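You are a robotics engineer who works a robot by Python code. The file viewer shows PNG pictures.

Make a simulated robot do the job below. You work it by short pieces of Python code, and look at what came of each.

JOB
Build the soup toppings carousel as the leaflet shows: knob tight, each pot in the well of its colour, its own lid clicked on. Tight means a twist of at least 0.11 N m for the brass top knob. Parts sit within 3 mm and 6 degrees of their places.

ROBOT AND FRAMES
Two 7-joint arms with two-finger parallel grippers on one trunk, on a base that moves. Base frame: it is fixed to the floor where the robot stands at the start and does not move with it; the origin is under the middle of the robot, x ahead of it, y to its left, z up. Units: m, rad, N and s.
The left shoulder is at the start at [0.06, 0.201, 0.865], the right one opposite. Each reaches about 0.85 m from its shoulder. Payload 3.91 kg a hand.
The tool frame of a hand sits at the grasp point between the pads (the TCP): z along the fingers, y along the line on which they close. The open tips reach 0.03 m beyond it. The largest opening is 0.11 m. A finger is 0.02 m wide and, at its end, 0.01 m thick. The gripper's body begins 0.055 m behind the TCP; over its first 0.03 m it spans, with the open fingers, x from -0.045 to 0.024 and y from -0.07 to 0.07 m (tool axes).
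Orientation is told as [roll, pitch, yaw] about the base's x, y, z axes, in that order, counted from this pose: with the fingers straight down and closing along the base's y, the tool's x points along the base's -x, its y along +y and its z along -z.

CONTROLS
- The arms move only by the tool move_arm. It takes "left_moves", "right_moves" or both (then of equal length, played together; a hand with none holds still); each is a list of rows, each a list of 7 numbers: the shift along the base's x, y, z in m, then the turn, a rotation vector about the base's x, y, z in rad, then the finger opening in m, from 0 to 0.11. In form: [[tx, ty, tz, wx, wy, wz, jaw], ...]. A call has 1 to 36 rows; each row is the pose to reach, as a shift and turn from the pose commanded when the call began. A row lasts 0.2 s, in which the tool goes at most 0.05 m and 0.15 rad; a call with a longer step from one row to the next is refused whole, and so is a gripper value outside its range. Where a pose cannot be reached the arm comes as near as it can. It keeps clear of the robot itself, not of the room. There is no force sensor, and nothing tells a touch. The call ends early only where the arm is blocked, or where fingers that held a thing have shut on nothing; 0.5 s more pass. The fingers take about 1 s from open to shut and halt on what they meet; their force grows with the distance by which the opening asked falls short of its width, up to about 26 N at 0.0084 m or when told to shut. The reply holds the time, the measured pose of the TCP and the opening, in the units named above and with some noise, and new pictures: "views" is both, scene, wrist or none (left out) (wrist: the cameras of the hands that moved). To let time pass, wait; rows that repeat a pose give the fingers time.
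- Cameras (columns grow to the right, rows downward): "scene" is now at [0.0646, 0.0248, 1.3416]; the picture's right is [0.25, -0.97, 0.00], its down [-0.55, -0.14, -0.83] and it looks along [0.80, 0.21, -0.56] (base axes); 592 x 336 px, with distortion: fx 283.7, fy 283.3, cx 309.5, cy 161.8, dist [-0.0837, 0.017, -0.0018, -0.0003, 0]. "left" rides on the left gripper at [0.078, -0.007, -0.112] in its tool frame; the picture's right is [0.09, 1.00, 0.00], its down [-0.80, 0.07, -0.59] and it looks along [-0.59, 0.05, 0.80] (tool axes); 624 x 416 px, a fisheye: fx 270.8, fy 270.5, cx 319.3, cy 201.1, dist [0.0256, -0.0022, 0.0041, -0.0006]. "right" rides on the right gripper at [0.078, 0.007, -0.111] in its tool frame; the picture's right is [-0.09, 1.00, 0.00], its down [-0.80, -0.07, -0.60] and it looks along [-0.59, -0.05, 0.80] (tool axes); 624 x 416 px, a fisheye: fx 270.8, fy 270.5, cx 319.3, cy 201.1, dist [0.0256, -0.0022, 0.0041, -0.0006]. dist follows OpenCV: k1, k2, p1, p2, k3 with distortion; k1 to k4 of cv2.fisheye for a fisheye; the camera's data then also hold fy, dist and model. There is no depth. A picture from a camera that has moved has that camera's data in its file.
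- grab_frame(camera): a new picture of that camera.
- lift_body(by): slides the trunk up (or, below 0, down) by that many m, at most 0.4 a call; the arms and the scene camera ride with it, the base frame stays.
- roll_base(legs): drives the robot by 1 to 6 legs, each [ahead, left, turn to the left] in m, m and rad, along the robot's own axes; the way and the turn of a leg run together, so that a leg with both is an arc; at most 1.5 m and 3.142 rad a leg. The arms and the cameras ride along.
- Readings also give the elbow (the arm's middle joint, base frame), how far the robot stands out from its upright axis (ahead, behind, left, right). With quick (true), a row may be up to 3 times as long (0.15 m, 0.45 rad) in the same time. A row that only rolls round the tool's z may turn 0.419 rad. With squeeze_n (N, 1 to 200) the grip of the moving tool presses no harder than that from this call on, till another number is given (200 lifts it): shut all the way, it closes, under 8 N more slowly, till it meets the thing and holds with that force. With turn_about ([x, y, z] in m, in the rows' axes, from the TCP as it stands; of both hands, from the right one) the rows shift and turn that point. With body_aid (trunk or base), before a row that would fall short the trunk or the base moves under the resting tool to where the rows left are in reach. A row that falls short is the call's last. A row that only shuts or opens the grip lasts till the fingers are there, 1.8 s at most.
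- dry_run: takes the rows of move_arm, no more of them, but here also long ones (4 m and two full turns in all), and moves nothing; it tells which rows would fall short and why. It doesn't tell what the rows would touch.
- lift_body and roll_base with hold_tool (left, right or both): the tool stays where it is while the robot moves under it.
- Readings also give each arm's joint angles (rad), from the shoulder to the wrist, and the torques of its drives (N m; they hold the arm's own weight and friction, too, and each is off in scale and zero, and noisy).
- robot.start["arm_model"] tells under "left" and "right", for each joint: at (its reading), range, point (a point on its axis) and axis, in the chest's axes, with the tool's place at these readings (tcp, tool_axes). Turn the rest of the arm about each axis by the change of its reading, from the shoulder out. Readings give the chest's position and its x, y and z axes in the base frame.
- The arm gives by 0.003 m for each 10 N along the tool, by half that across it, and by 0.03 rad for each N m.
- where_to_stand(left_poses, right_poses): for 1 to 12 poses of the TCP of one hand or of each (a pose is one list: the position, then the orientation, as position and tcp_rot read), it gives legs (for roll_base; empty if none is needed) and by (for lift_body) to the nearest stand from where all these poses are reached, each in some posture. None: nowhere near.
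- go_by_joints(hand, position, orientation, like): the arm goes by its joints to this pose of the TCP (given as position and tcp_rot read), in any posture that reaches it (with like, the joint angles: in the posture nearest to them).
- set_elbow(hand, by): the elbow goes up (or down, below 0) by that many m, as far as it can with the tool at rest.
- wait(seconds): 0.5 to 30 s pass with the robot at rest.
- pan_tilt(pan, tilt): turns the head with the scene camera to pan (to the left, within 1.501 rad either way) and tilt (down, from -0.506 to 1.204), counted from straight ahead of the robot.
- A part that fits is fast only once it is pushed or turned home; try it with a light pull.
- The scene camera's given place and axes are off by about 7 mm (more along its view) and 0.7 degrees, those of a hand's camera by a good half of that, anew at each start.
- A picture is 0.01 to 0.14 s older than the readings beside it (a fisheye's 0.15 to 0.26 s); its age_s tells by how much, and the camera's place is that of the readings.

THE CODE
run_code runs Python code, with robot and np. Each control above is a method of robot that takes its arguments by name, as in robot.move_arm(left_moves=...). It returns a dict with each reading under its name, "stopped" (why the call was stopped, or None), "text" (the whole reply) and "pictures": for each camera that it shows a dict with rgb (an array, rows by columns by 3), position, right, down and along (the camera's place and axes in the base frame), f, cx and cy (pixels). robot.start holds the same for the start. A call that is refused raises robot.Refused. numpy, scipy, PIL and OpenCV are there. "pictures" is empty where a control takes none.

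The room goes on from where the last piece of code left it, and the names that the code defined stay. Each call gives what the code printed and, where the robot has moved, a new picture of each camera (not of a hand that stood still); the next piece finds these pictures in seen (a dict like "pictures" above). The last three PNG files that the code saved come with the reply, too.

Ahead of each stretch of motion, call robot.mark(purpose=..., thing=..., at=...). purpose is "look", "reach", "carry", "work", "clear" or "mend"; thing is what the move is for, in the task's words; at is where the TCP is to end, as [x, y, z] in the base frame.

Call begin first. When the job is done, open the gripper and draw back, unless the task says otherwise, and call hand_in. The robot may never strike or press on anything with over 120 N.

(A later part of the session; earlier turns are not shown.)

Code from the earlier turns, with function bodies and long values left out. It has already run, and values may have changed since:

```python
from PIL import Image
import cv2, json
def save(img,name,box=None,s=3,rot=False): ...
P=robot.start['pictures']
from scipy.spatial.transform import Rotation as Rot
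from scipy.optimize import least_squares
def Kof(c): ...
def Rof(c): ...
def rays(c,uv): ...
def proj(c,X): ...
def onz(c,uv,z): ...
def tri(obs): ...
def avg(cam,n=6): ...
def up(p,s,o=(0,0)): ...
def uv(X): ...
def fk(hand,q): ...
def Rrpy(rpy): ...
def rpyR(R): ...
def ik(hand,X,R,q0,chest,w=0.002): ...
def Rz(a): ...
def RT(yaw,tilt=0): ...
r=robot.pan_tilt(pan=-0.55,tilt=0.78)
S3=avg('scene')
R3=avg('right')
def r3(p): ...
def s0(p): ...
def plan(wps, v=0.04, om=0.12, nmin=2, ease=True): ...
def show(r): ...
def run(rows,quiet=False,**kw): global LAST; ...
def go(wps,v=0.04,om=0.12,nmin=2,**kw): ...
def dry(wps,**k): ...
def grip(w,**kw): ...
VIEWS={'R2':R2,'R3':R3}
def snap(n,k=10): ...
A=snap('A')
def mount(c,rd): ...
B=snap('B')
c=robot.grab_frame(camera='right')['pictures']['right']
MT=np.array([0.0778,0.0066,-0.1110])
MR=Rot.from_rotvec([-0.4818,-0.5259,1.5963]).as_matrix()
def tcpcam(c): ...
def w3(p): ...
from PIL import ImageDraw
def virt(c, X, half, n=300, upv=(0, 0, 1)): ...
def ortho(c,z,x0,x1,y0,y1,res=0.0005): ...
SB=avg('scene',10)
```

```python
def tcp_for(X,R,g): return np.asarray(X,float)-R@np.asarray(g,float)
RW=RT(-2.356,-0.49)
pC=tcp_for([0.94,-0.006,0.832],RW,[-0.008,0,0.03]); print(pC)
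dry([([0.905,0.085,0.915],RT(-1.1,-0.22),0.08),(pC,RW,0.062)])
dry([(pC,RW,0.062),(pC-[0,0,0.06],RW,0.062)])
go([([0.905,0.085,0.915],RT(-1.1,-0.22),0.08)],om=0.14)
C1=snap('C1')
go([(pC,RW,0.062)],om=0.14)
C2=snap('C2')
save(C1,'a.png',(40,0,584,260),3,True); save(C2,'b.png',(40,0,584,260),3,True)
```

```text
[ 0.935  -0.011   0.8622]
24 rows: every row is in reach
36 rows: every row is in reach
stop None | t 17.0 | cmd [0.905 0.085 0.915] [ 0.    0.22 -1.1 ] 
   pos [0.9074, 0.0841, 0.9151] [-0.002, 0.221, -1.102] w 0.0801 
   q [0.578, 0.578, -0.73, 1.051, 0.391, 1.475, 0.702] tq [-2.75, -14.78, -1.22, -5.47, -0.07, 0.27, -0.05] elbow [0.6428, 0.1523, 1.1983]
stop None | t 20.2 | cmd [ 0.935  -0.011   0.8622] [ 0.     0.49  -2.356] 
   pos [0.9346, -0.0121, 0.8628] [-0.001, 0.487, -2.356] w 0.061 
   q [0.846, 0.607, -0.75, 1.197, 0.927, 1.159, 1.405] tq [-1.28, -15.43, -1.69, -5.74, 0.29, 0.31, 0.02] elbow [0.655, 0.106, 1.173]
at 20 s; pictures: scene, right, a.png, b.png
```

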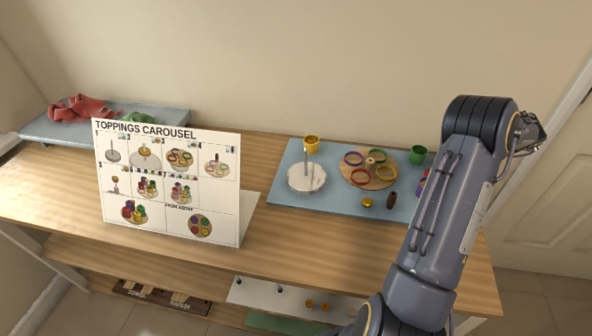

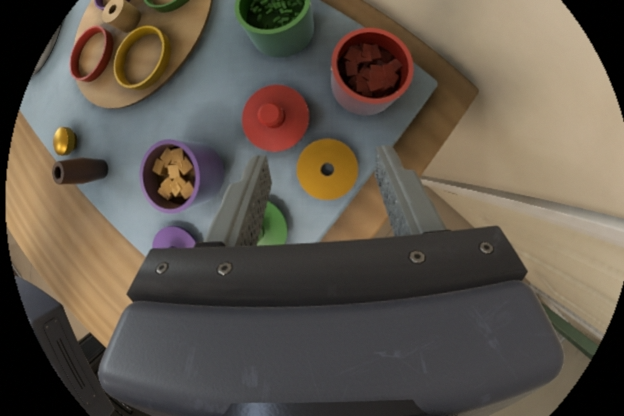

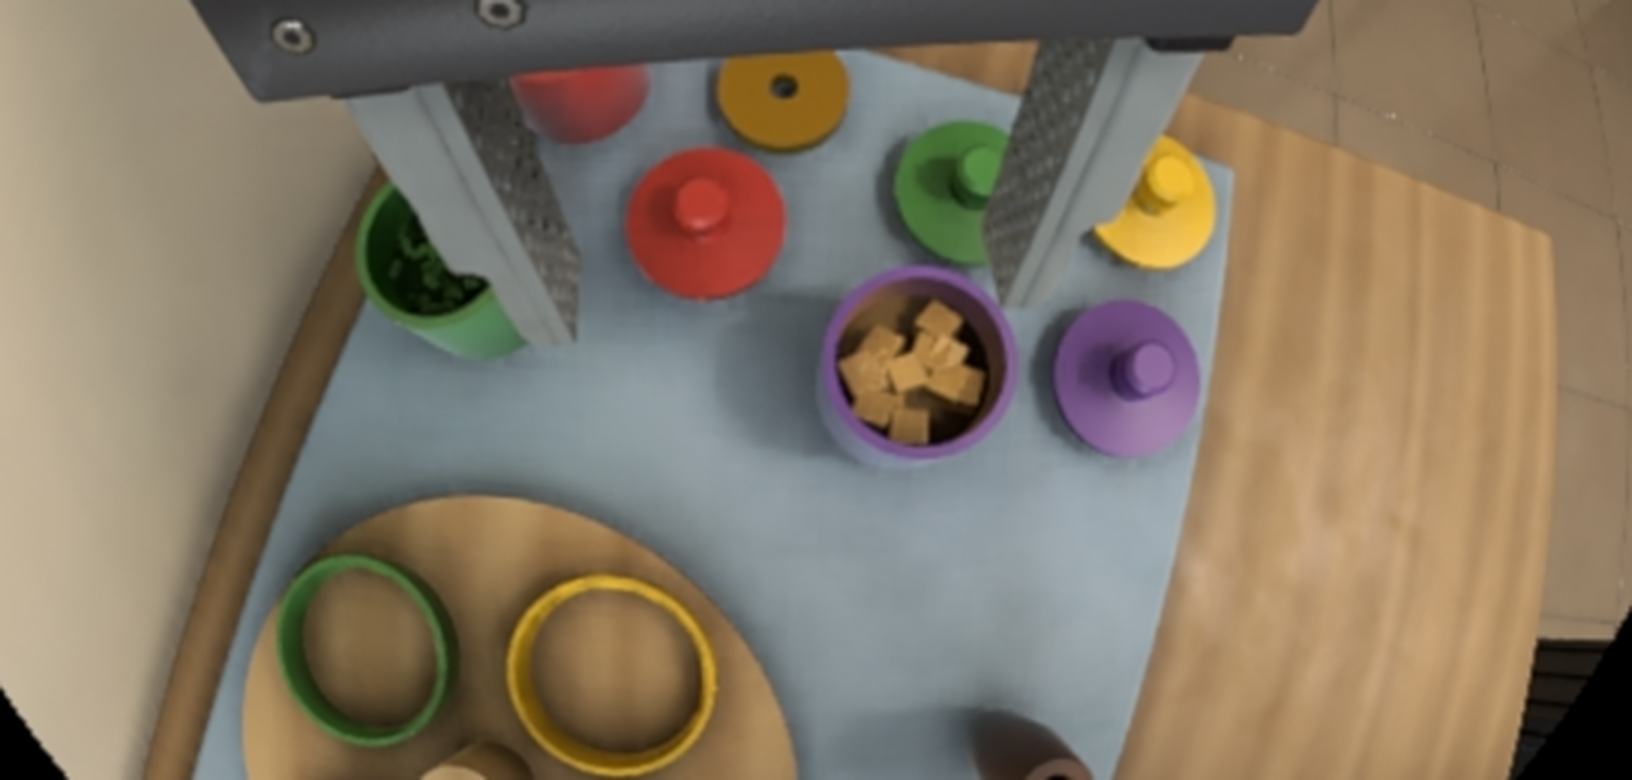

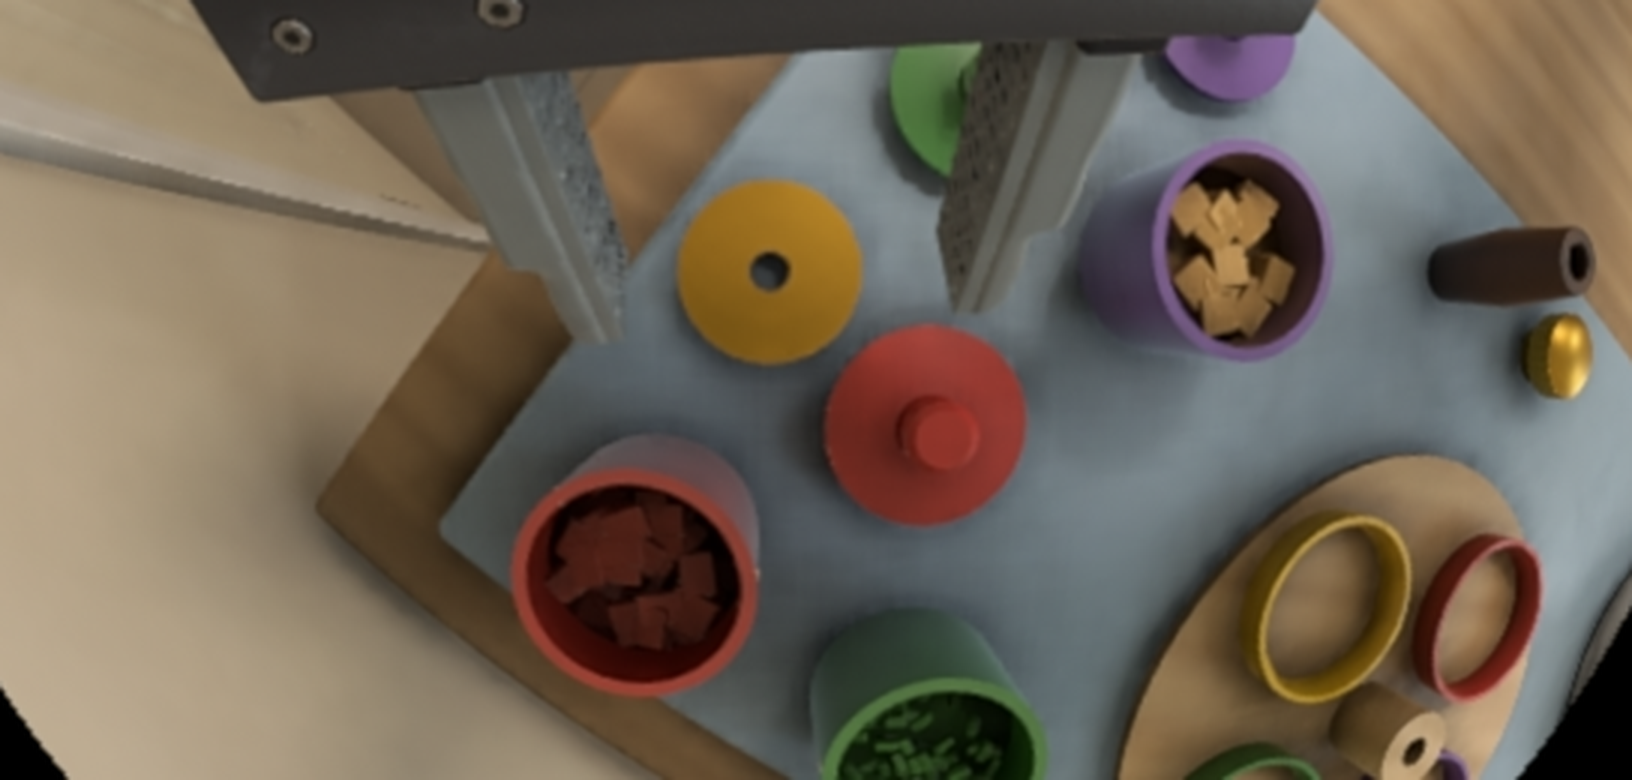

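```python
def b6(p): return (320-(p[0]+.5)/6-.5,240-(p[1]+.5)/6-.5)
def a7(p): return (480-(p[0]+.5)/7-.5,250-(p[1]+.5)/7-.5)
PO={'washer':{'A':w3((1575,439)),'B':b6((977,598)),'C1':w3((784,87)),'C2':w3((770,271)),'R3':r3((1362,602))},
'lidR':{'A':w3((1521,385)),'B':b6((746,536)),'C1':w3((701,200)),'C2':w3((944,435))},
'lidG':{'A':w3((1583,571)),'B':b6((1043,971))},
'lidY':{'B':b6((1196,1327)),'C1':w3((1169,179))},
'lidP':{'A':w3((1505,714)),'C1':w3((1150,366))},
'purple':{'A':w3((1513,526)),'B':b6((696,972)),'C1':w3((920,363)),'C2':w3((1243,250))},
'hub':{'A':w3((1180,273)),'B':w3((576,318)),'C2':w3((1414,750)),'R3':r3((1151,419))},
'sleeve':{'A':w3((1322,647)),'C2':w3((1577,261)),'R3':r3((1196,644))},
'foot':{'A':a7((855,697)),'B':w3((93,503)),'R3':r3((880,383))},
'spot':{'A':a7((1051,858)),'B':w3((168,560))},
'tip':{'A':a7((737,281)),'R3':r3((960,292))},
'matFL':{'A':a7((161,1040)),'R3':r3((661,446))},
'redpot':{'A':w3((1583,276)),'C2':w3((636,582))},
}
def corr(c,m,e=np.zeros(6),k=np.zeros(3)):
    R=Rof(c); Rn=R@cv2.Rodrigues(np.asarray(m[3:6],float))[0]; Rn=cv2.Rodrigues(np.asarray(e[3:6],float))[0]@Rn
    o=dict(c); o['position']=c['position']+R@m[:3]+e[:3]; o['right'],o['down'],o['along']=Rn.T
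    o['f']=c['f']*(1+k[0]); o['fy']=c['fy']*(1+k[0]); o['cx']=c['cx']+k[1]; o['cy']=c['cy']+k[2]
    return o
def pba(ks):
    vn=sorted({v for o in PO.values() for v in o}); pn=list(PO)
    X0=np.array([tri([(VIEWS[v],p) for v,p in PO[n].items()])[0] for n in pn])
    def f(x):
        m=x[:6]; k=x[6:9]; E=x[9:9+6*len(vn)].reshape(-1,6); X=x[9+6*len(vn):].reshape(-1,3)
        cs={v:corr(VIEWS[v],m,E[i],k) for i,v in enumerate(vn)}
        res=[(proj(cs[v],X[j])[0]-p)/0.4 for j,n in enumerate(pn) for v,p in PO[n].items()]
        return np.r_[np.concatenate(res),m[:3]/0.003,m[3:]/0.006,k/ks,(E[:,:3]/0.0007).ravel(),(E[:,3:]/0.0015).ravel()]
    s=least_squares(f,np.r_[np.zeros(9+6*len(vn)),X0.ravel()],x_scale='jac')
    sd=np.sqrt(np.diag(np.linalg.inv(s.jac.T@s.jac)))
    print('cost',s.cost,'mount',s.x[:6],'+-',sd[:6],'k',s.x[6:9],sd[6:9])
    print(dict(zip(vn,(s.x[9:9+6*len(vn)].reshape(-1,6)*1000).round(1).tolist())))
    for n,X,d in zip(pn,s.x[9+6*len(vn):].reshape(-1,3),sd[9+6*len(vn):].reshape(-1,3)): print(' ',n,X,d)
    return s.x
x1=pba(np.array([1e-5,1e-3,1e-3])); x2=pba(np.array([0.02,3,3]))
```

```text
cost 25.2576531656475 mount [-0.0017  0.0025  0.0018  0.0025  0.0054 -0.0006] +- [0.001  0.0014 0.0025 0.0028 0.0026 0.0025] k [ 0. -0.  0.] [0.    0.001 0.001]
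{'A': [0.1, -0.3, -0.3, -0.4, 0.8, 1.4], 'B': [0.5, 0.1, 0.4, -0.1, -1.0, 0.3], 'C1': [-0.4, 0.5, -0.2, 0.6, 0.4, 0.3], 'C2': [-0.1, -0.4, 0.2, 0.0, 0.2, -1.2], 'R3': [-0.1, 0.1, -0.0, 0.4, -0.1, -0.6]}
  washer [ 0.9435 -0.0072  0.7837] [0.0012 0.0008 0.0035]
  lidR [0.9479 0.051  0.8023] [0.0011 0.0007 0.0033]
  lidG [0.8677 0.0017 0.7958] [0.0011 0.0018 0.0039]
  lidY [ 0.8031 -0.0183  0.8   ] [0.001  0.0019 0.0041]
  lidP [0.7944 0.0478 0.7968] [0.0008 0.0009 0.0034]
  purple [0.8681 0.0779 0.8208] [0.0008 0.0006 0.0032]
  hub [0.9359 0.251  0.8114] [0.001  0.0011 0.0032]
  sleeve [0.796  0.1764 0.835 ] [0.0007 0.0009 0.0031]
  foot [0.8385 0.434  0.8008] [0.0012 0.0015 0.0032]
  spot [0.8281 0.3931 0.7948] [0.0011 0.0015 0.0034]
  tip [0.8398 0.4357 0.9126] [0.0013 0.0014 0.0032]
  matFL [0.73   0.525  0.7758] [0.0015 0.0016 0.0034]
  redpot [1.0155 0.0156 0.8234] [0.0016 0.0009 0.0034]
cost 24.373430322687682 mount [-0.0019  0.0027  0.0018  0.0014  0.001  -0.0025] +- [0.0012 0.0015 0.0025 0.0036 0.0049 0.0029] k [ 0.0009 -1.654   0.8721] [0.0046 1.5744 1.2869]
{'A': [0.0, -0.3, -0.2, -0.5, 0.8, 1.5], 'B': [0.5, 0.2, 0.4, 0.2, -1.0, -0.1], 'C1': [-0.5, 0.4, -0.2, 0.6, 0.4, 0.2], 'C2': [-0.1, -0.4, 0.0, -0.1, 0.2, -1.0], 'R3': [-0.1, 0.1, 0.0, 0.0, -0.4, -0.5]}
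  washer [ 0.9438 -0.0072  0.7828] [0.0012 0.0008 0.0036]
  lidR [0.948  0.0511 0.8017] [0.0012 0.0007 0.0034]
  lidG [0.8678 0.0015 0.7949] [0.0011 0.0018 0.0039]
  lidY [ 0.8029 -0.0188  0.7986] [0.001  0.002  0.0042]
  lidP [0.7943 0.0477 0.796 ] [0.0008 0.0009 0.0035]
  purple [0.8681 0.0779 0.8202] [0.0008 0.0006 0.0033]
  hub [0.936  0.2513 0.8107] [0.001  0.0012 0.0033]
  sleeve [0.796  0.1762 0.8343] [0.0007 0.0009 0.0032]
  foot [0.838  0.4341 0.8004] [0.0014 0.0016 0.0034]
  spot [0.8277 0.3932 0.7944] [0.0013 0.0016 0.0035]
  tip [0.8396 0.4359 0.9121] [0.0013 0.0015 0.0032]
  matFL [0.7293 0.5248 0.7755] [0.0017 0.0019 0.0035]
  redpot [1.0159 0.0159 0.8225] [0.0017 0.0009 0.0035]
at 20 s; pictures: none, as the robot has not moved
```

```python
def toolcam(m,k=np.zeros(3)):
    c=dict(B); c['position']=MT.copy(); c['right'],c['down'],c['along']=MR.T
    return corr(c,m,k=k)
def overlay(c,curves,name,box,s=8,pts=(),rot=True,gain=1.0):
    im=Image.fromarray(np.clip(np.asarray(c['rgb'])*gain,0,255).astype(np.uint8)).crop(box); im=im.resize((int(im.width*s),int(im.height*s)),Image.BICUBIC); d=ImageDraw.Draw(im)
    for q in curves:
        q=(np.asarray(q)-box[:2]+.5)*s-.5; d.line([tuple(p) for p in q],fill=(0,255,255),width=1)
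    for q in pts:
        for p in (np.asarray(q).reshape(-1,2)-box[:2]+.5)*s-.5: d.ellipse([p[0]-1,p[1]-1,p[0]+1,p[1]+1],fill=(255,0,255))
    if rot: im=im.rotate(180)
    if name: im.save(name)
    return im
def fingers(w): return [np.array([[-.01,s*w/2,-.03],[-.01,s*w/2,0],[-.01,s*w/2,.03],[.01,s*w/2,.03],[.01,s*(w/2+.01),.03],[.01,s*w/2,.03],[.01,s*w/2,0],[.01,s*w/2,-.03]]) for s in (1,-1)]
tc=toolcam(x1[:6])
overlay(C2,[proj(tc,f) for f in fingers(0.061)],'a.png',(215,130,445,250),7)
overlay(A,[proj(tc,f) for f in fingers(0.1102)],'b.png',(175,130,485,250),5)
```

```text
at 20 s; pictures: a.png, b.png
```

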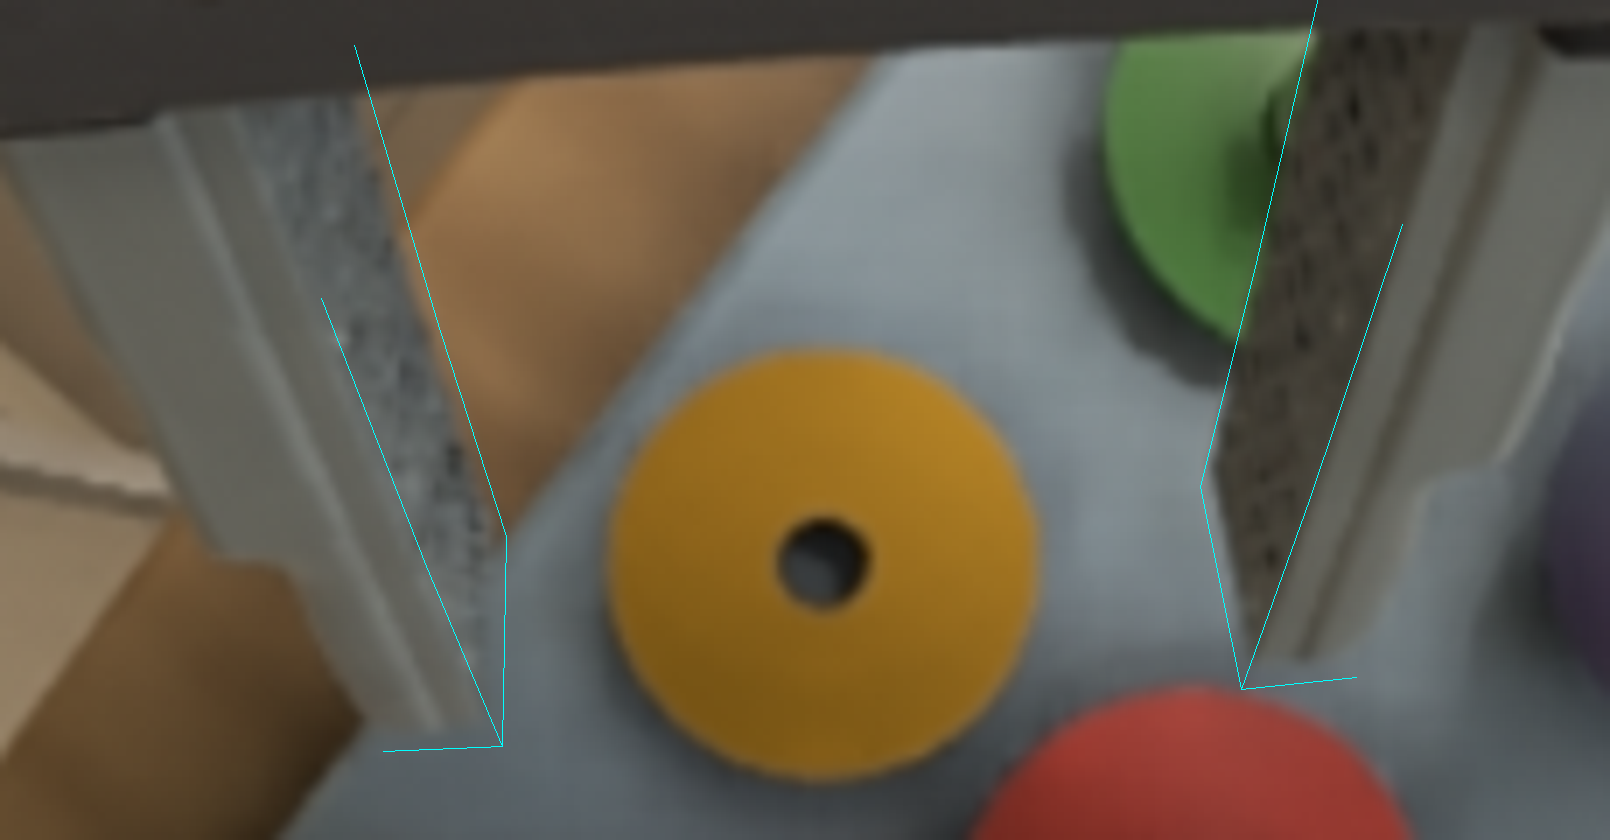

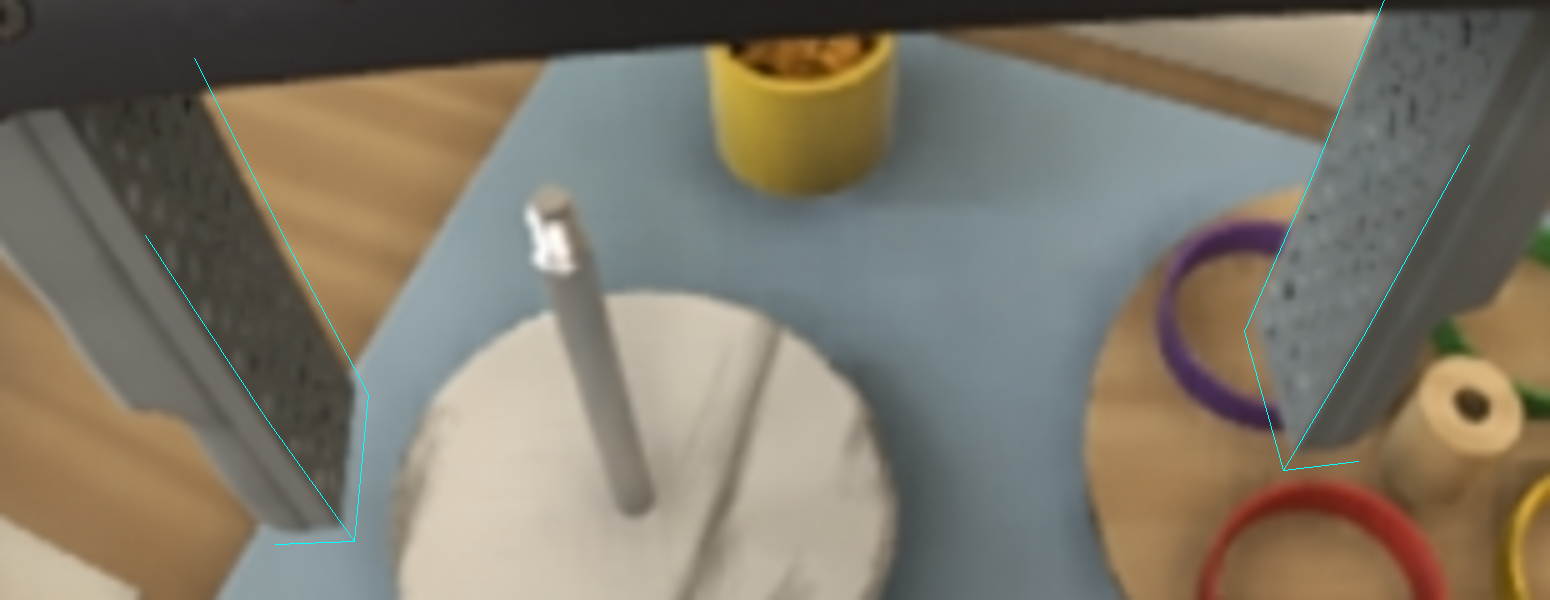

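```python
from scipy.ndimage import map_coordinates, gaussian_filter1d
def cz(p,box,s): return (box[2]-(p[0]+.5)/s-.5,box[3]-(p[1]+.5)/s-.5)
b1=(215,130,445,250); b2=(175,130,485,250)
FO=[(0.061,-1,1,cz((499,520),b1,7)),(0.061,1,1,cz((494,728),b1,7)),(0.061,-1,-1,cz((1213,460),b1,7)),(0.061,1,-1,cz((1253,664),b1,7)),
    (0.1102,-1,1,cz((355,382),b2,5)),(0.1102,1,1,cz((341,528),b2,5)),(0.1102,-1,-1,cz((1259,311),b2,5)),(0.1102,1,-1,cz((1297,451),b2,5))]
def gmask(c,m=None,dil=5):
    w=c['rd']['right_width'] if 'rd' in c else 0.11
    t=toolcam(MM); M=np.zeros((416,624),np.uint8)
    cv2.fillPoly(M,[np.array([(120,290),(143,240),(330,239),(505,222),(532,268),(570,350),(570,416),(95,416),(95,360)])],1)
    for s in (1,-1):
        for (z0,z1,th) in ((-.055,.0,.019),(0,.03,.0105)):
            Q=np.array([[x,s*(w/2+y),z] for x in(-.0105,.0105) for y in (0,th) for z in np.linspace(z0,z1,4)])
            cv2.fillConvexPoly(M,cv2.convexHull(np.round(proj(t,Q)).astype(np.int32)),1)
    M|=(np.asarray(c['rgb']).sum(2)<12).astype(np.uint8)
    return cv2.dilate(M,np.ones((dil,dil),np.uint8))>0
def circ(C,r,n=72,a0=0,a1=2*np.pi):
    t=np.linspace(a0,a1,n); return np.asarray(C)+r*np.c_[np.cos(t),np.sin(t),0*t]
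def profile_edges(c,q,nrm,rng=2.5,thr=4,mask=None,colvec=None):
    s=np.arange(-rng-1.5,rng+1.51,0.25); Q=q[:,None,:]+s[None,:,None]*nrm[:,None,:]
    I=np.stack([map_coordinates(np.asarray(c['rgb'],float)[...,k],[Q[...,1],Q[...,0]],order=1,mode='nearest') for k in range(3)],-1)
    D=gaussian_filter1d(I,2.5,axis=1,order=1)*4
    G=np.linalg.norm(D,axis=2) if colvec is None else np.maximum(D@colvec,0)
    H,W=c['rgb'].shape[:2]; out=[]; idx=[]
    for i in range(len(q)):
        if not(3<q[i,0]<W-4 and 3<q[i,1]<H-4): continue
        if mask is not None and mask[int(round(q[i,1])),int(round(q[i,0]))]: continue
        g=G[i]; pk=[j for j in range(5,len(s)-5) if g[j]>=g[j-1] and g[j]>g[j+1] and g[j]>thr]
        if not pk: continue
        j=max(pk,key=lambda j:g[j]*np.exp(-0.5*(s[j]/(0.8*rng))**2))
        o=s[j]+0.25*0.5*(g[j-1]-g[j+1])/(g[j-1]-2*g[j]+g[j+1])
        out.append(q[i]+o*nrm[i]); idx.append(i)
    return np.array(out).reshape(-1,2),np.array(idx,int)
def cedges(c,C,r,side='all',rng=2.5,thr=4,mask=None,colvec=None,span=None):
    C=np.asarray(C,float); d=c['position']-C; a=np.arctan2(d[1],d[0])
    a0,a1={'all':(0,2*np.pi*0.99),'far':(a+1.65,a+2*np.pi-1.65),'near':(a-1.3,a+1.3)}[side] if span is None else span
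    n=int(np.clip((a1-a0)*r/np.linalg.norm(d)*c['f']/2.5,10,80))
    X=circ(C,r,n,a0,a1); q=proj(c,X); q2=proj(c,circ(C,r,n,a0+1e-3,a1+1e-3)); t=q2-q; t/=np.linalg.norm(t,axis=1,keepdims=True)
    nrm=np.c_[t[:,1],-t[:,0]]; dq=(proj(c,circ(C,r+1e-4,n,a0,a1))-q)/1e-4; sc=(dq*nrm).sum(1); nrm*=np.sign(sc)[:,None]
    e,i=profile_edges(c,q,nrm,rng,thr,mask,colvec)
    return e,np.abs(sc)[i]
def cres(c,e,sc,C,r):
    X=onz(c,e,C[2]); return (np.linalg.norm(X[:,:2]-C[:2],axis=1)-r)*sc
def fitc(c,C,r,side='all',rngs=(4,2,1.5),fixr=False,mask='auto',**k):
    C=np.array(C,float)
    if isinstance(mask,str): mask=gmask(c) if c['model']=='fisheye' else None
    for rng in rngs:
        e,sc=cedges(c,C,r,side,rng,mask=mask,**k)
        if len(e)<6: return None
        r0=r
        s=least_squares(lambda x:np.r_[cres(c,e,sc,np.r_[x[:2],C[2]],x[2]),(x[2]-r0)*(1e6 if fixr else 10)],np.r_[C[:2],r],loss='soft_l1',f_scale=0.3,x_scale=1e-3)
        C[:2]=s.x[:2]; r=s.x[2]
    return dict(C=C,r=r,e=e,n=len(e),rms=float(np.median(np.abs(s.fun))))
MM=x1[:6]; EV={v:x1[9+6*i:15+6*i] for i,v in enumerate(['A','B','C1','C2','R3'])}
def cam(v): return corr(VIEWS[v],MM,EV.get(v,np.zeros(6)))
G={'washer':([.9435,-.0072,.783],.0235),'whole':([.9435,-.0072,.783],.005),'lidR':([.948,.051,.784],.0255),'lidG':([.8677,.002,.784],.0255),'lidY':([.803,-.018,.784],.0255),'lidP':([.7944,.0478,.784],.0255),
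'potP':([.8681,.0779,.822],.0255),'potR':([1.0155,.0156,.822],.0255),'potG':([1.005,.102,.822],.0255),'potY':([.974,.452,.822],.0255),
'tray':([.936,.251,.781],.0915),'wellR':([.881,.271,.790],.029),'wellY':([.914,.196,.790],.029),'wellG':([.989,.229,.790],.029),'wellP':([.957,.304,.790],.029),'hub':([.936,.251,.811],.0135),'marble':([.839,.434,.796],.059)}
for n,(C,rr) in G.items():
    for v in ('A','B','C1','C2'):
        f=fitc(cam(v),C,rr)
        if f and f['n']>9: print(n,v,f['C'],round(f['r'],4),f['n'],round(f['rms'],2))
for v,nm in (('A','a.png'),('B','b.png'),('C2','c.png')):
    c=cam(v); overlay(c,[proj(c,circ(C,rr)) for C,rr in G.values()],nm,(40,0,584,260),3)
```

```text
washer A [ 0.9436 -0.0074  0.783 ] 0.0239 31 0.08
washer B [ 0.9438 -0.0071  0.783 ] 0.0239 47 0.07
washer C1 [ 0.9438 -0.0076  0.783 ] 0.024 32 0.11
washer C2 [ 0.9439 -0.0072  0.783 ] 0.0241 76 0.08
whole A [ 0.9438 -0.0081  0.783 ] 0.0048 10 0.05
whole B [ 0.9438 -0.0075  0.783 ] 0.0049 10 0.03
whole C1 [ 0.9437 -0.008   0.783 ] 0.005 11 0.03
whole C2 [ 0.9439 -0.0073  0.783 ] 0.005 16 0.08
lidR A [0.9484 0.0506 0.784 ] 0.0271 38 0.15
lidR B [0.9482 0.0512 0.784 ] 0.0271 51 0.16
lidR C1 [0.9483 0.0509 0.784 ] 0.0272 66 0.16
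lidR C2 [0.9484 0.0511 0.784 ] 0.0271 76 0.08
lidG A [0.8674 0.0052 0.784 ] 0.0269 35 0.16
lidG B [0.8677 0.0057 0.784 ] 0.027 58 0.1
lidG C1 [0.8679 0.0052 0.784 ] 0.0268 37 0.1
lidG C2 [0.8586 0.0083 0.784 ] 0.0362 12 0.23
lidY A [ 0.8037 -0.0169  0.784 ] 0.0268 13 0.03
lidY B [ 0.8037 -0.0177  0.784 ] 0.0273 39 0.07
lidY C1 [ 0.8036 -0.0182  0.784 ] 0.0272 29 0.03
lidP A [0.7955 0.0501 0.784 ] 0.027 33 0.08
lidP B [0.7956 0.0498 0.784 ] 0.027 28 0.06
lidP C1 [0.7954 0.0491 0.784 ] 0.0269 63 0.07
lidP C2 [0.7947 0.0493 0.784 ] 0.0276 20 0.05
potP A [0.8693 0.0769 0.822 ] 0.0235 39 0.13
potP B [0.8686 0.0777 0.822 ] 0.0237 64 0.07
potP C1 [0.8682 0.0774 0.822 ] 0.0237 67 0.14
potP C2 [0.8676 0.0788 0.822 ] 0.0238 75 0.07
potR A [1.0198 0.013  0.822 ] 0.0239 31 0.07
potR B [1.0186 0.0149 0.822 ] 0.0236 21 0.04
potR C2 [1.0159 0.0159 0.822 ] 0.0255 68 0.43
potG A [1.0133 0.097  0.822 ] 0.0252 37 0.32
potG B [1.0112 0.0972 0.822 ] 0.0267 30 0.27
potG C1 [0.9984 0.0819 0.822 ] 0.0464 28 0.31
potG C2 [1.0092 0.1014 0.822 ] 0.0249 40 0.61
potY A [0.9735 0.4477 0.822 ] 0.0195 11 0.1
potY B [0.9769 0.4556 0.822 ] 0.0233 40 0.13
tray A [0.937  0.2511 0.781 ] 0.095 63 0.14
tray B [0.9362 0.2512 0.781 ] 0.0951 70 0.11
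tray C1 [0.9363 0.251  0.781 ] 0.0952 41 0.11
tray C2 [0.9363 0.2516 0.781 ] 0.0953 47 0.05
wellR A [0.8816 0.2704 0.79  ] 0.0289 51 0.37
wellR B [0.8831 0.2722 0.79  ] 0.0305 73 0.31
wellR C2 [0.8815 0.2754 0.79  ] 0.0303 57 0.26
wellY A [0.917  0.1976 0.79  ] 0.0298 52 0.31
wellY B [0.9165 0.1957 0.79  ] 0.0303 75 0.31
wellY C1 [0.9159 0.196  0.79  ] 0.0303 78 0.34
wellY C2 [0.9152 0.1986 0.79  ] 0.0302 69 0.19
wellG A [0.9937 0.2297 0.79  ] 0.0313 27 0.25
wellG B [0.9919 0.2298 0.79  ] 0.0305 66 0.34
wellG C1 [0.9915 0.2299 0.79  ] 0.0305 71 0.31
wellG C2 [0.9827 0.2281 0.79  ] 0.0216 10 0.09
wellP A [0.9604 0.3024 0.79  ] 0.0311 24 0.09
wellP B [0.9629 0.3032 0.79  ] 0.035 24 0.65
hub A [0.937 0.251 0.811] 0.0142 20 0.08
hub B [0.9362 0.2513 0.811 ] 0.0141 24 0.07
hub C2 [0.9362 0.2518 0.811 ] 0.0143 19 0.08
marble A [0.8385 0.4347 0.796 ] 0.0614 76 0.21
marble B [0.8381 0.4331 0.796 ] 0.0615 74 0.12
at 20 s; pictures: a.png, b.png, c.png
```

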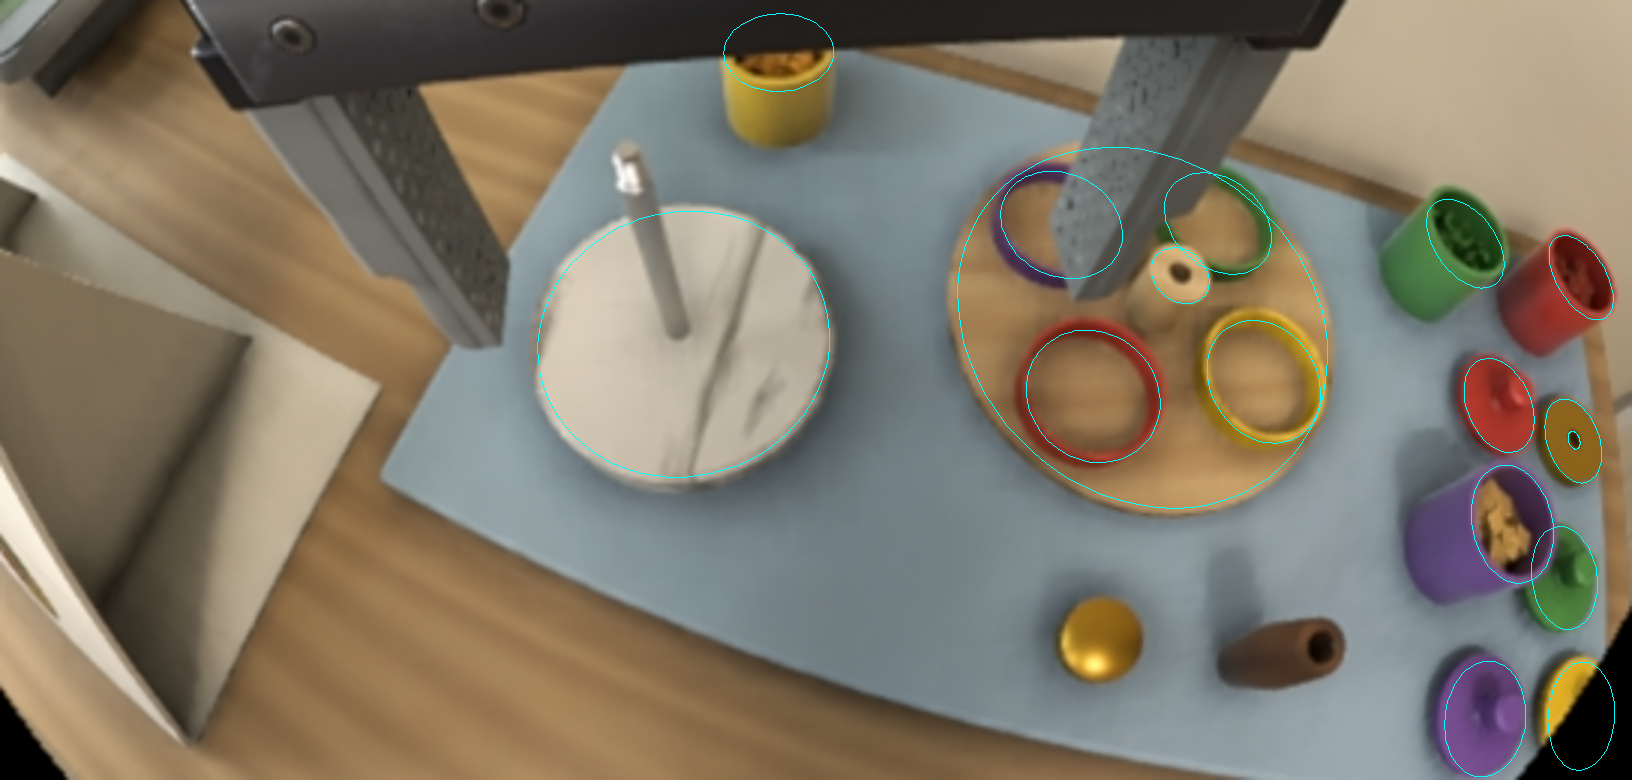

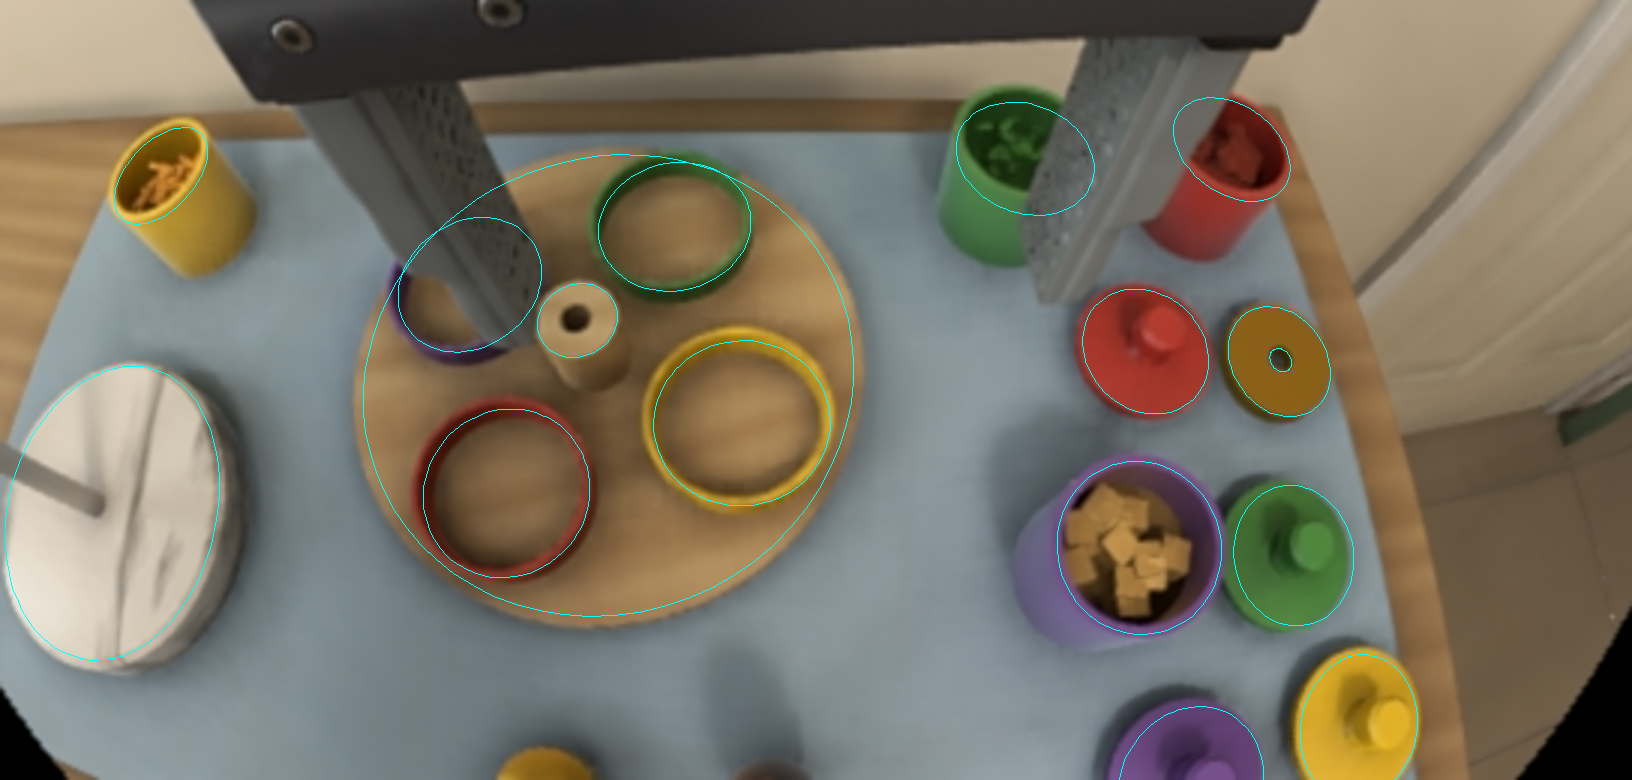

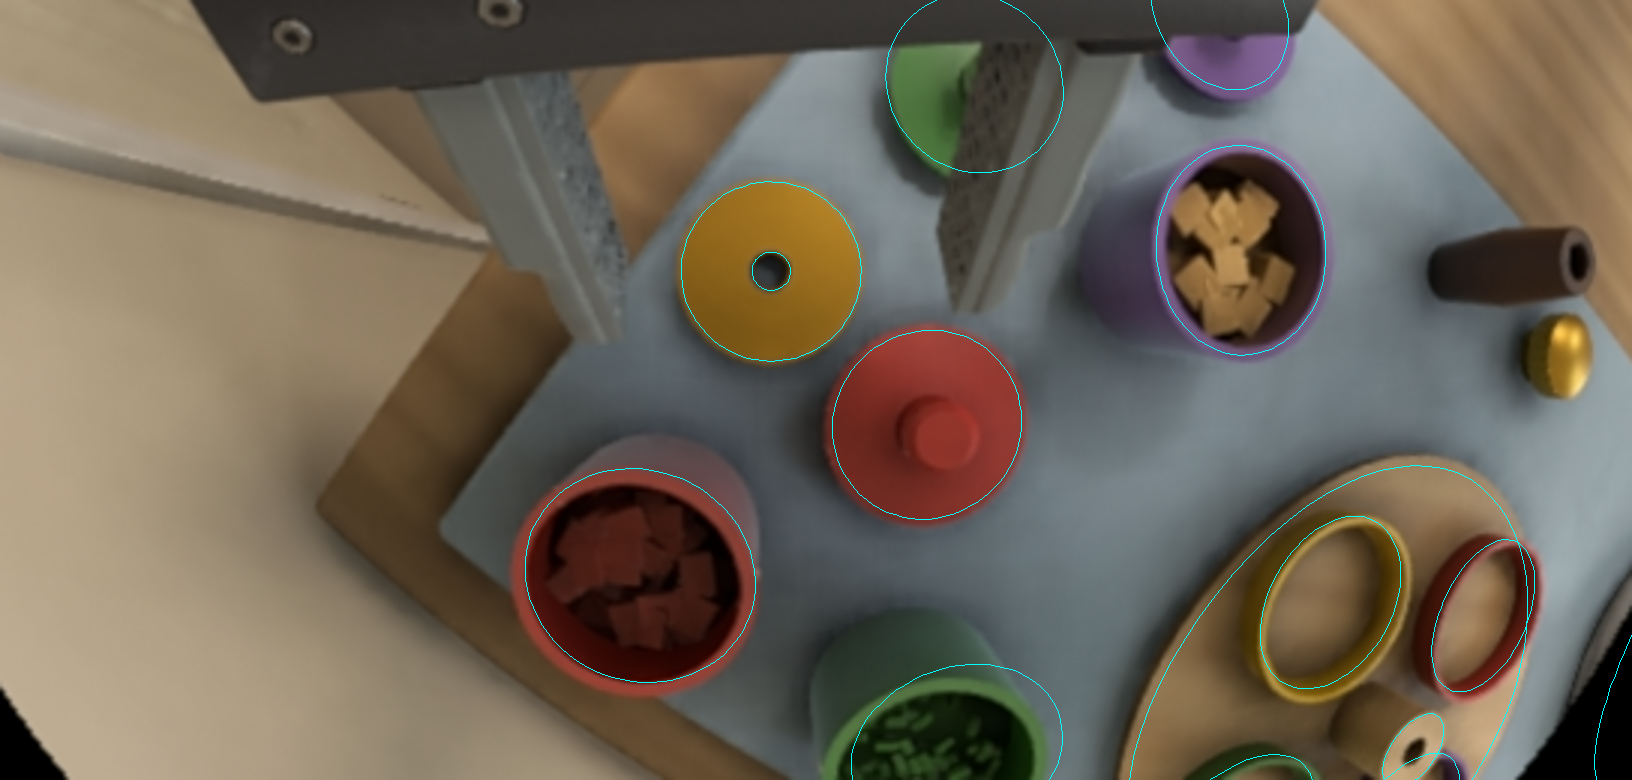

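```python
from scipy.sparse import lil_matrix
PAR=dict(zmat=.775,zW=.783,rW=.024,rWh=.005,zL=.785,zL2=.783,rL=.027,zP=.823,rPi=.0237,rPo=.027,rPb=.027,zT=.782,zT2=.779,rT=.095,zE=.791,rEo=.0315,rEi=.0285,zH=.811,rH=.014,rHh=.005,zM=.797,rM=.0615,rMb=.0615,zK=.802,rK=.008)
for n,p in dict(washer=(.9438,-.0073),lidR=(.9483,.051),lidG=(.8677,.0054),lidY=(.8037,-.0177),lidP=(.7955,.0496),potP=(.8682,.0778),potR=(1.0168,.015),potG=(1.0095,.099),potY=(.9762,.4545),tray=(.9363,.2512),wellR=(.883,.272),wellY=(.9158,.1965),wellG=(.991,.230),wellP=(.957,.305),marble=(.8383,.434)).items():
    PAR[n+'x'],PAR[n+'y']=p
FE=[('washer','zW','rW','all'),('washer','zW','rWh','all'),('tray','zT','rT','far'),('tray','zT2','rT','near'),('tray','zH','rH','all'),('tray','zH','rHh','all'),('marble','zM','rM','far'),('marble','zmat','rMb','near')]
for k in 'RGYP':
    FE+=[('lid'+k,'zL','rL','far'),('lid'+k,'zL2','rL','near'),('pot'+k,'zP','rPi','all'),('pot'+k,'zP','rPo','far'),('pot'+k,'zmat','rPb','near'),
         ('well'+k,'zE','rEo','far'),('well'+k,'zT','rEo','near'),('well'+k,'zE','rEi','near'),('well'+k,'zT','rEi','far')]
def Cof(f,P=None):
    P=P or PAR; return np.array([P[f[0]+'x'],P[f[0]+'y'],P[f[1]]]),P[f[2]]
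OBS={}
def extract(v,feats,rng):
    c=cam(v); mk=gmask(c); L=[]
    for f in feats:
        C,rr=Cof(f); side=f[3]; d=c['position']-C; D=np.hypot(*d[:2]); span=None
        if side=='near':
            if D<rr*1.6: continue
            a=np.arctan2(d[1],d[0]); h=np.arccos(rr/D)-0.15; span=(a-h,a+h)
        e,sc=cedges(c,C,rr,side,rng,mask=mk,span=span)
        if len(e)>=6: L.append((f,e,sc))
    OBS[v]=L
KK=np.zeros(3)
def cam(v): return corr(VIEWS[v],MM,EV.get(v,np.zeros(6)),KK)
def ba(ks=np.array([1e-5,1e-3,1e-3]),verbose=True,sig=0.35):
    global MM,KK
    vn=list(OBS); pn=list(PAR); pi={n:i for i,n in enumerate(pn)}; p0=np.array([PAR[n] for n in pn]); nv=len(vn)
    D={}
    for v in vn:
        D[v]=(np.vstack([o[1] for o in OBS[v]]),np.concatenate([o[2] for o in OBS[v]]),np.vstack([np.tile([pi[o[0][0]+'x'],pi[o[0][0]+'y'],pi[o[0][1]],pi[o[0][2]]],(len(o[1]),1)) for o in OBS[v]]))
    cache={}
    def f(x):
        m=x[:6]; k=x[6:9]; hx,zt,dw=x[9:12]; E=x[12:12+6*nv].reshape(-1,6); p=x[12+6*nv:]; res=[]
        for i,v in enumerate(vn):
            key=(v,x[:9].tobytes(),E[i].tobytes()); e,sc,ix=D[v]
            if key not in cache:
                if len(cache)>400: cache.clear()
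                c=corr(VIEWS[v],m,E[i],k); cache[key]=(c['position'],rays(c,e))
            o,d=cache[key]; Q=p[ix]; X=o+d*((Q[:,2]-o[2])/d[:,2])[:,None]
            rr=(np.linalg.norm(X[:,:2]-Q[:,:2],axis=1)-Q[:,3])*sc
            res.append(np.sign(rr)*0.3*np.sqrt(np.log1p((rr/0.3)**2))/sig)
        t=toolcam(m,k)
        res.append(((proj(t,[[a*hx,b*(w+dw)/2,zt] for w,a,b,_ in FO])-[o[3] for o in FO])/0.4).ravel())
        return np.r_[np.concatenate(res),m[:3]/0.003,m[3:]/0.006,k/ks,(hx-.01)/5e-4,(zt-.03)/4e-4,dw/3e-4,(E[:,:3]/0.0007).ravel(),(E[:,3:]/0.0015).ravel(),(p-p0)/0.02]
    s=least_squares(f,np.r_[MM,KK,.01,.03,0,np.concatenate([EV.get(v,np.zeros(6)) for v in vn]),p0],x_scale='jac',max_nfev=15)
    sd=np.sqrt(np.diag(np.linalg.inv(s.jac.T@s.jac)))
    MM=s.x[:6]; KK=s.x[6:9]
    for i,v in enumerate(vn): EV[v]=s.x[12+6*i:18+6*i]
    for n,val in zip(pn,s.x[12+6*nv:]): PAR[n]=float(val)
    if verbose:
        print('cost',s.cost,len(s.fun),'mount',MM,'+-',sd[:6],'k',KK,sd[6:9],'finger',s.x[9:12])
        print({v:(EV[v]*1000).round(1).tolist() for v in vn}); print({n:round(PAR[n],4) for n in pn},'sd zW',sd[12+6*nv+1])
for rng in (2.5,1.5,1.2):
    for v in ('R3','A','B','C1','C2'): extract(v,FE,rng)
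    ba(verbose=rng<1.3)
ba(np.array([0.02,3,3]))
c=cam('C1'); overlay(c,[proj(c,circ(*Cof(o[0]))) for o in OBS['C1']],'a.png',(140,0,484,260),5,pts=[o[1] for o in OBS['C1']]);
```

```text
cost 1037.2428819150232 4055 mount [-0.0015  0.      0.0064  0.0021  0.0055  0.0025] +- [0.0002 0.0003 0.0006 0.0008 0.0009 0.0011] k [ 0. -0. -0.] [0.    0.001 0.001] finger [ 0.0097  0.0298 -0.    ]
{'R3': [0.3, -0.2, 0.4, 0.2, -1.8, 0.0], 'A': [0.6, -1.1, -0.1, -1.3, 1.2, 3.6], 'B': [0.7, 0.2, 0.3, -0.4, -1.1, -0.9], 'C1': [-0.2, 1.1, -0.6, 1.3, 0.3, -0.2], 'C2': [-1.3, 0.0, 0.0, -0.1, 1.3, -1.6]}
{'zmat': 0.7726, 'zW': 0.7789, 'rW': 0.0239, 'rWh': 0.005, 'zL': 0.7797, 'zL2': 0.7799, 'rL': 0.0269, 'zP': 0.819, 'rPi': 0.0234, 'rPo': 0.0269, 'rPb': 0.0268, 'zT': 0.7769, 'zT2': 0.7771, 'rT': 0.0947, 'zE': 0.7866, 'rEo': 0.0308, 'rEi': 0.0275, 'zH': 0.8069, 'rH': 0.0141, 'rHh': 0.0049, 'zM': 0.791, 'rM': 0.0608, 'rMb': 0.0617, 'zK': 0.802, 'rK': 0.008, 'washerx': 0.9437, 'washery': -0.0059, 'lidRx': 0.9484, 'lidRy': 0.0522, 'lidGx': 0.8678, 'lidGy': 0.0072, 'lidYx': 0.8042, 'lidYy': -0.0156, 'lidPx': 0.7962, 'lidPy': 0.0512, 'potPx': 0.8688, 'potPy': 0.0793, 'potRx': 1.0171, 'potRy': 0.0168, 'potGx': 1.0087, 'potGy': 0.0989, 'potYx': 0.978, 'potYy': 0.4538, 'trayx': 0.9371, 'trayy': 0.2513, 'wellRx': 0.8831, 'wellRy': 0.2724, 'wellYx': 0.9163, 'wellYy': 0.1976, 'wellGx': 0.9909, 'wellGy': 0.2302, 'wellPx': 0.9581, 'wellPy': 0.305, 'marblex': 0.8401, 'marbley': 0.4354} sd zW 0.0008150901718249622
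cost 1035.1852265084892 4055 mount [-0.0013  0.0002  0.0061  0.0024  0.0047  0.0022] +- [0.0002 0.0003 0.0006 0.0014 0.0017 0.0012] k [0.0024 0.0109 0.1789] [0.001  0.4769 0.383 ] finger [ 0.0097  0.0299 -0.    ]
{'R3': [0.3, -0.2, 0.5, -0.3, -2.1, -0.3], 'A': [0.7, -1.1, -0.2, -1.7, 1.0, 3.2], 'B': [0.6, 0.1, 0.3, 0.2, -1.4, -0.6], 'C1': [-0.3, 1.1, -0.5, 1.5, -0.4, 0.1], 'C2': [-1.3, 0.1, -0.1, 0.4, 1.2, -1.4]}
{'zmat': 0.7727, 'zW': 0.7789, 'rW': 0.0239, 'rWh': 0.005, 'zL': 0.7798, 'zL2': 0.78, 'rL': 0.0269, 'zP': 0.819, 'rPi': 0.0234, 'rPo': 0.0269, 'rPb': 0.0267, 'zT': 0.7769, 'zT2': 0.7772, 'rT': 0.0945, 'zE': 0.7867, 'rEo': 0.0307, 'rEi': 0.0275, 'zH': 0.8069, 'rH': 0.0141, 'rHh': 0.0049, 'zM': 0.7907, 'rM': 0.0608, 'rMb': 0.0617, 'zK': 0.802, 'rK': 0.008, 'washerx': 0.9437, 'washery': -0.0056, 'lidRx': 0.9484, 'lidRy': 0.0523, 'lidGx': 0.8679, 'lidGy': 0.0074, 'lidYx': 0.8044, 'lidYy': -0.0154, 'lidPx': 0.7964, 'lidPy': 0.0513, 'potPx': 0.8689, 'potPy': 0.0794, 'potRx': 1.017, 'potRy': 0.017, 'potGx': 1.0087, 'potGy': 0.099, 'potYx': 0.9779, 'potYy': 0.4532, 'trayx': 0.937, 'trayy': 0.2512, 'wellRx': 0.8831, 'wellRy': 0.2722, 'wellYx': 0.9163, 'wellYy': 0.1976, 'wellGx': 0.9908, 'wellGy': 0.2301, 'wellPx': 0.958, 'wellPy': 0.3048, 'marblex': 0.8403, 'marbley': 0.435} sd zW 0.0008198916679081167
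at 20 s; pictures: a.png
```

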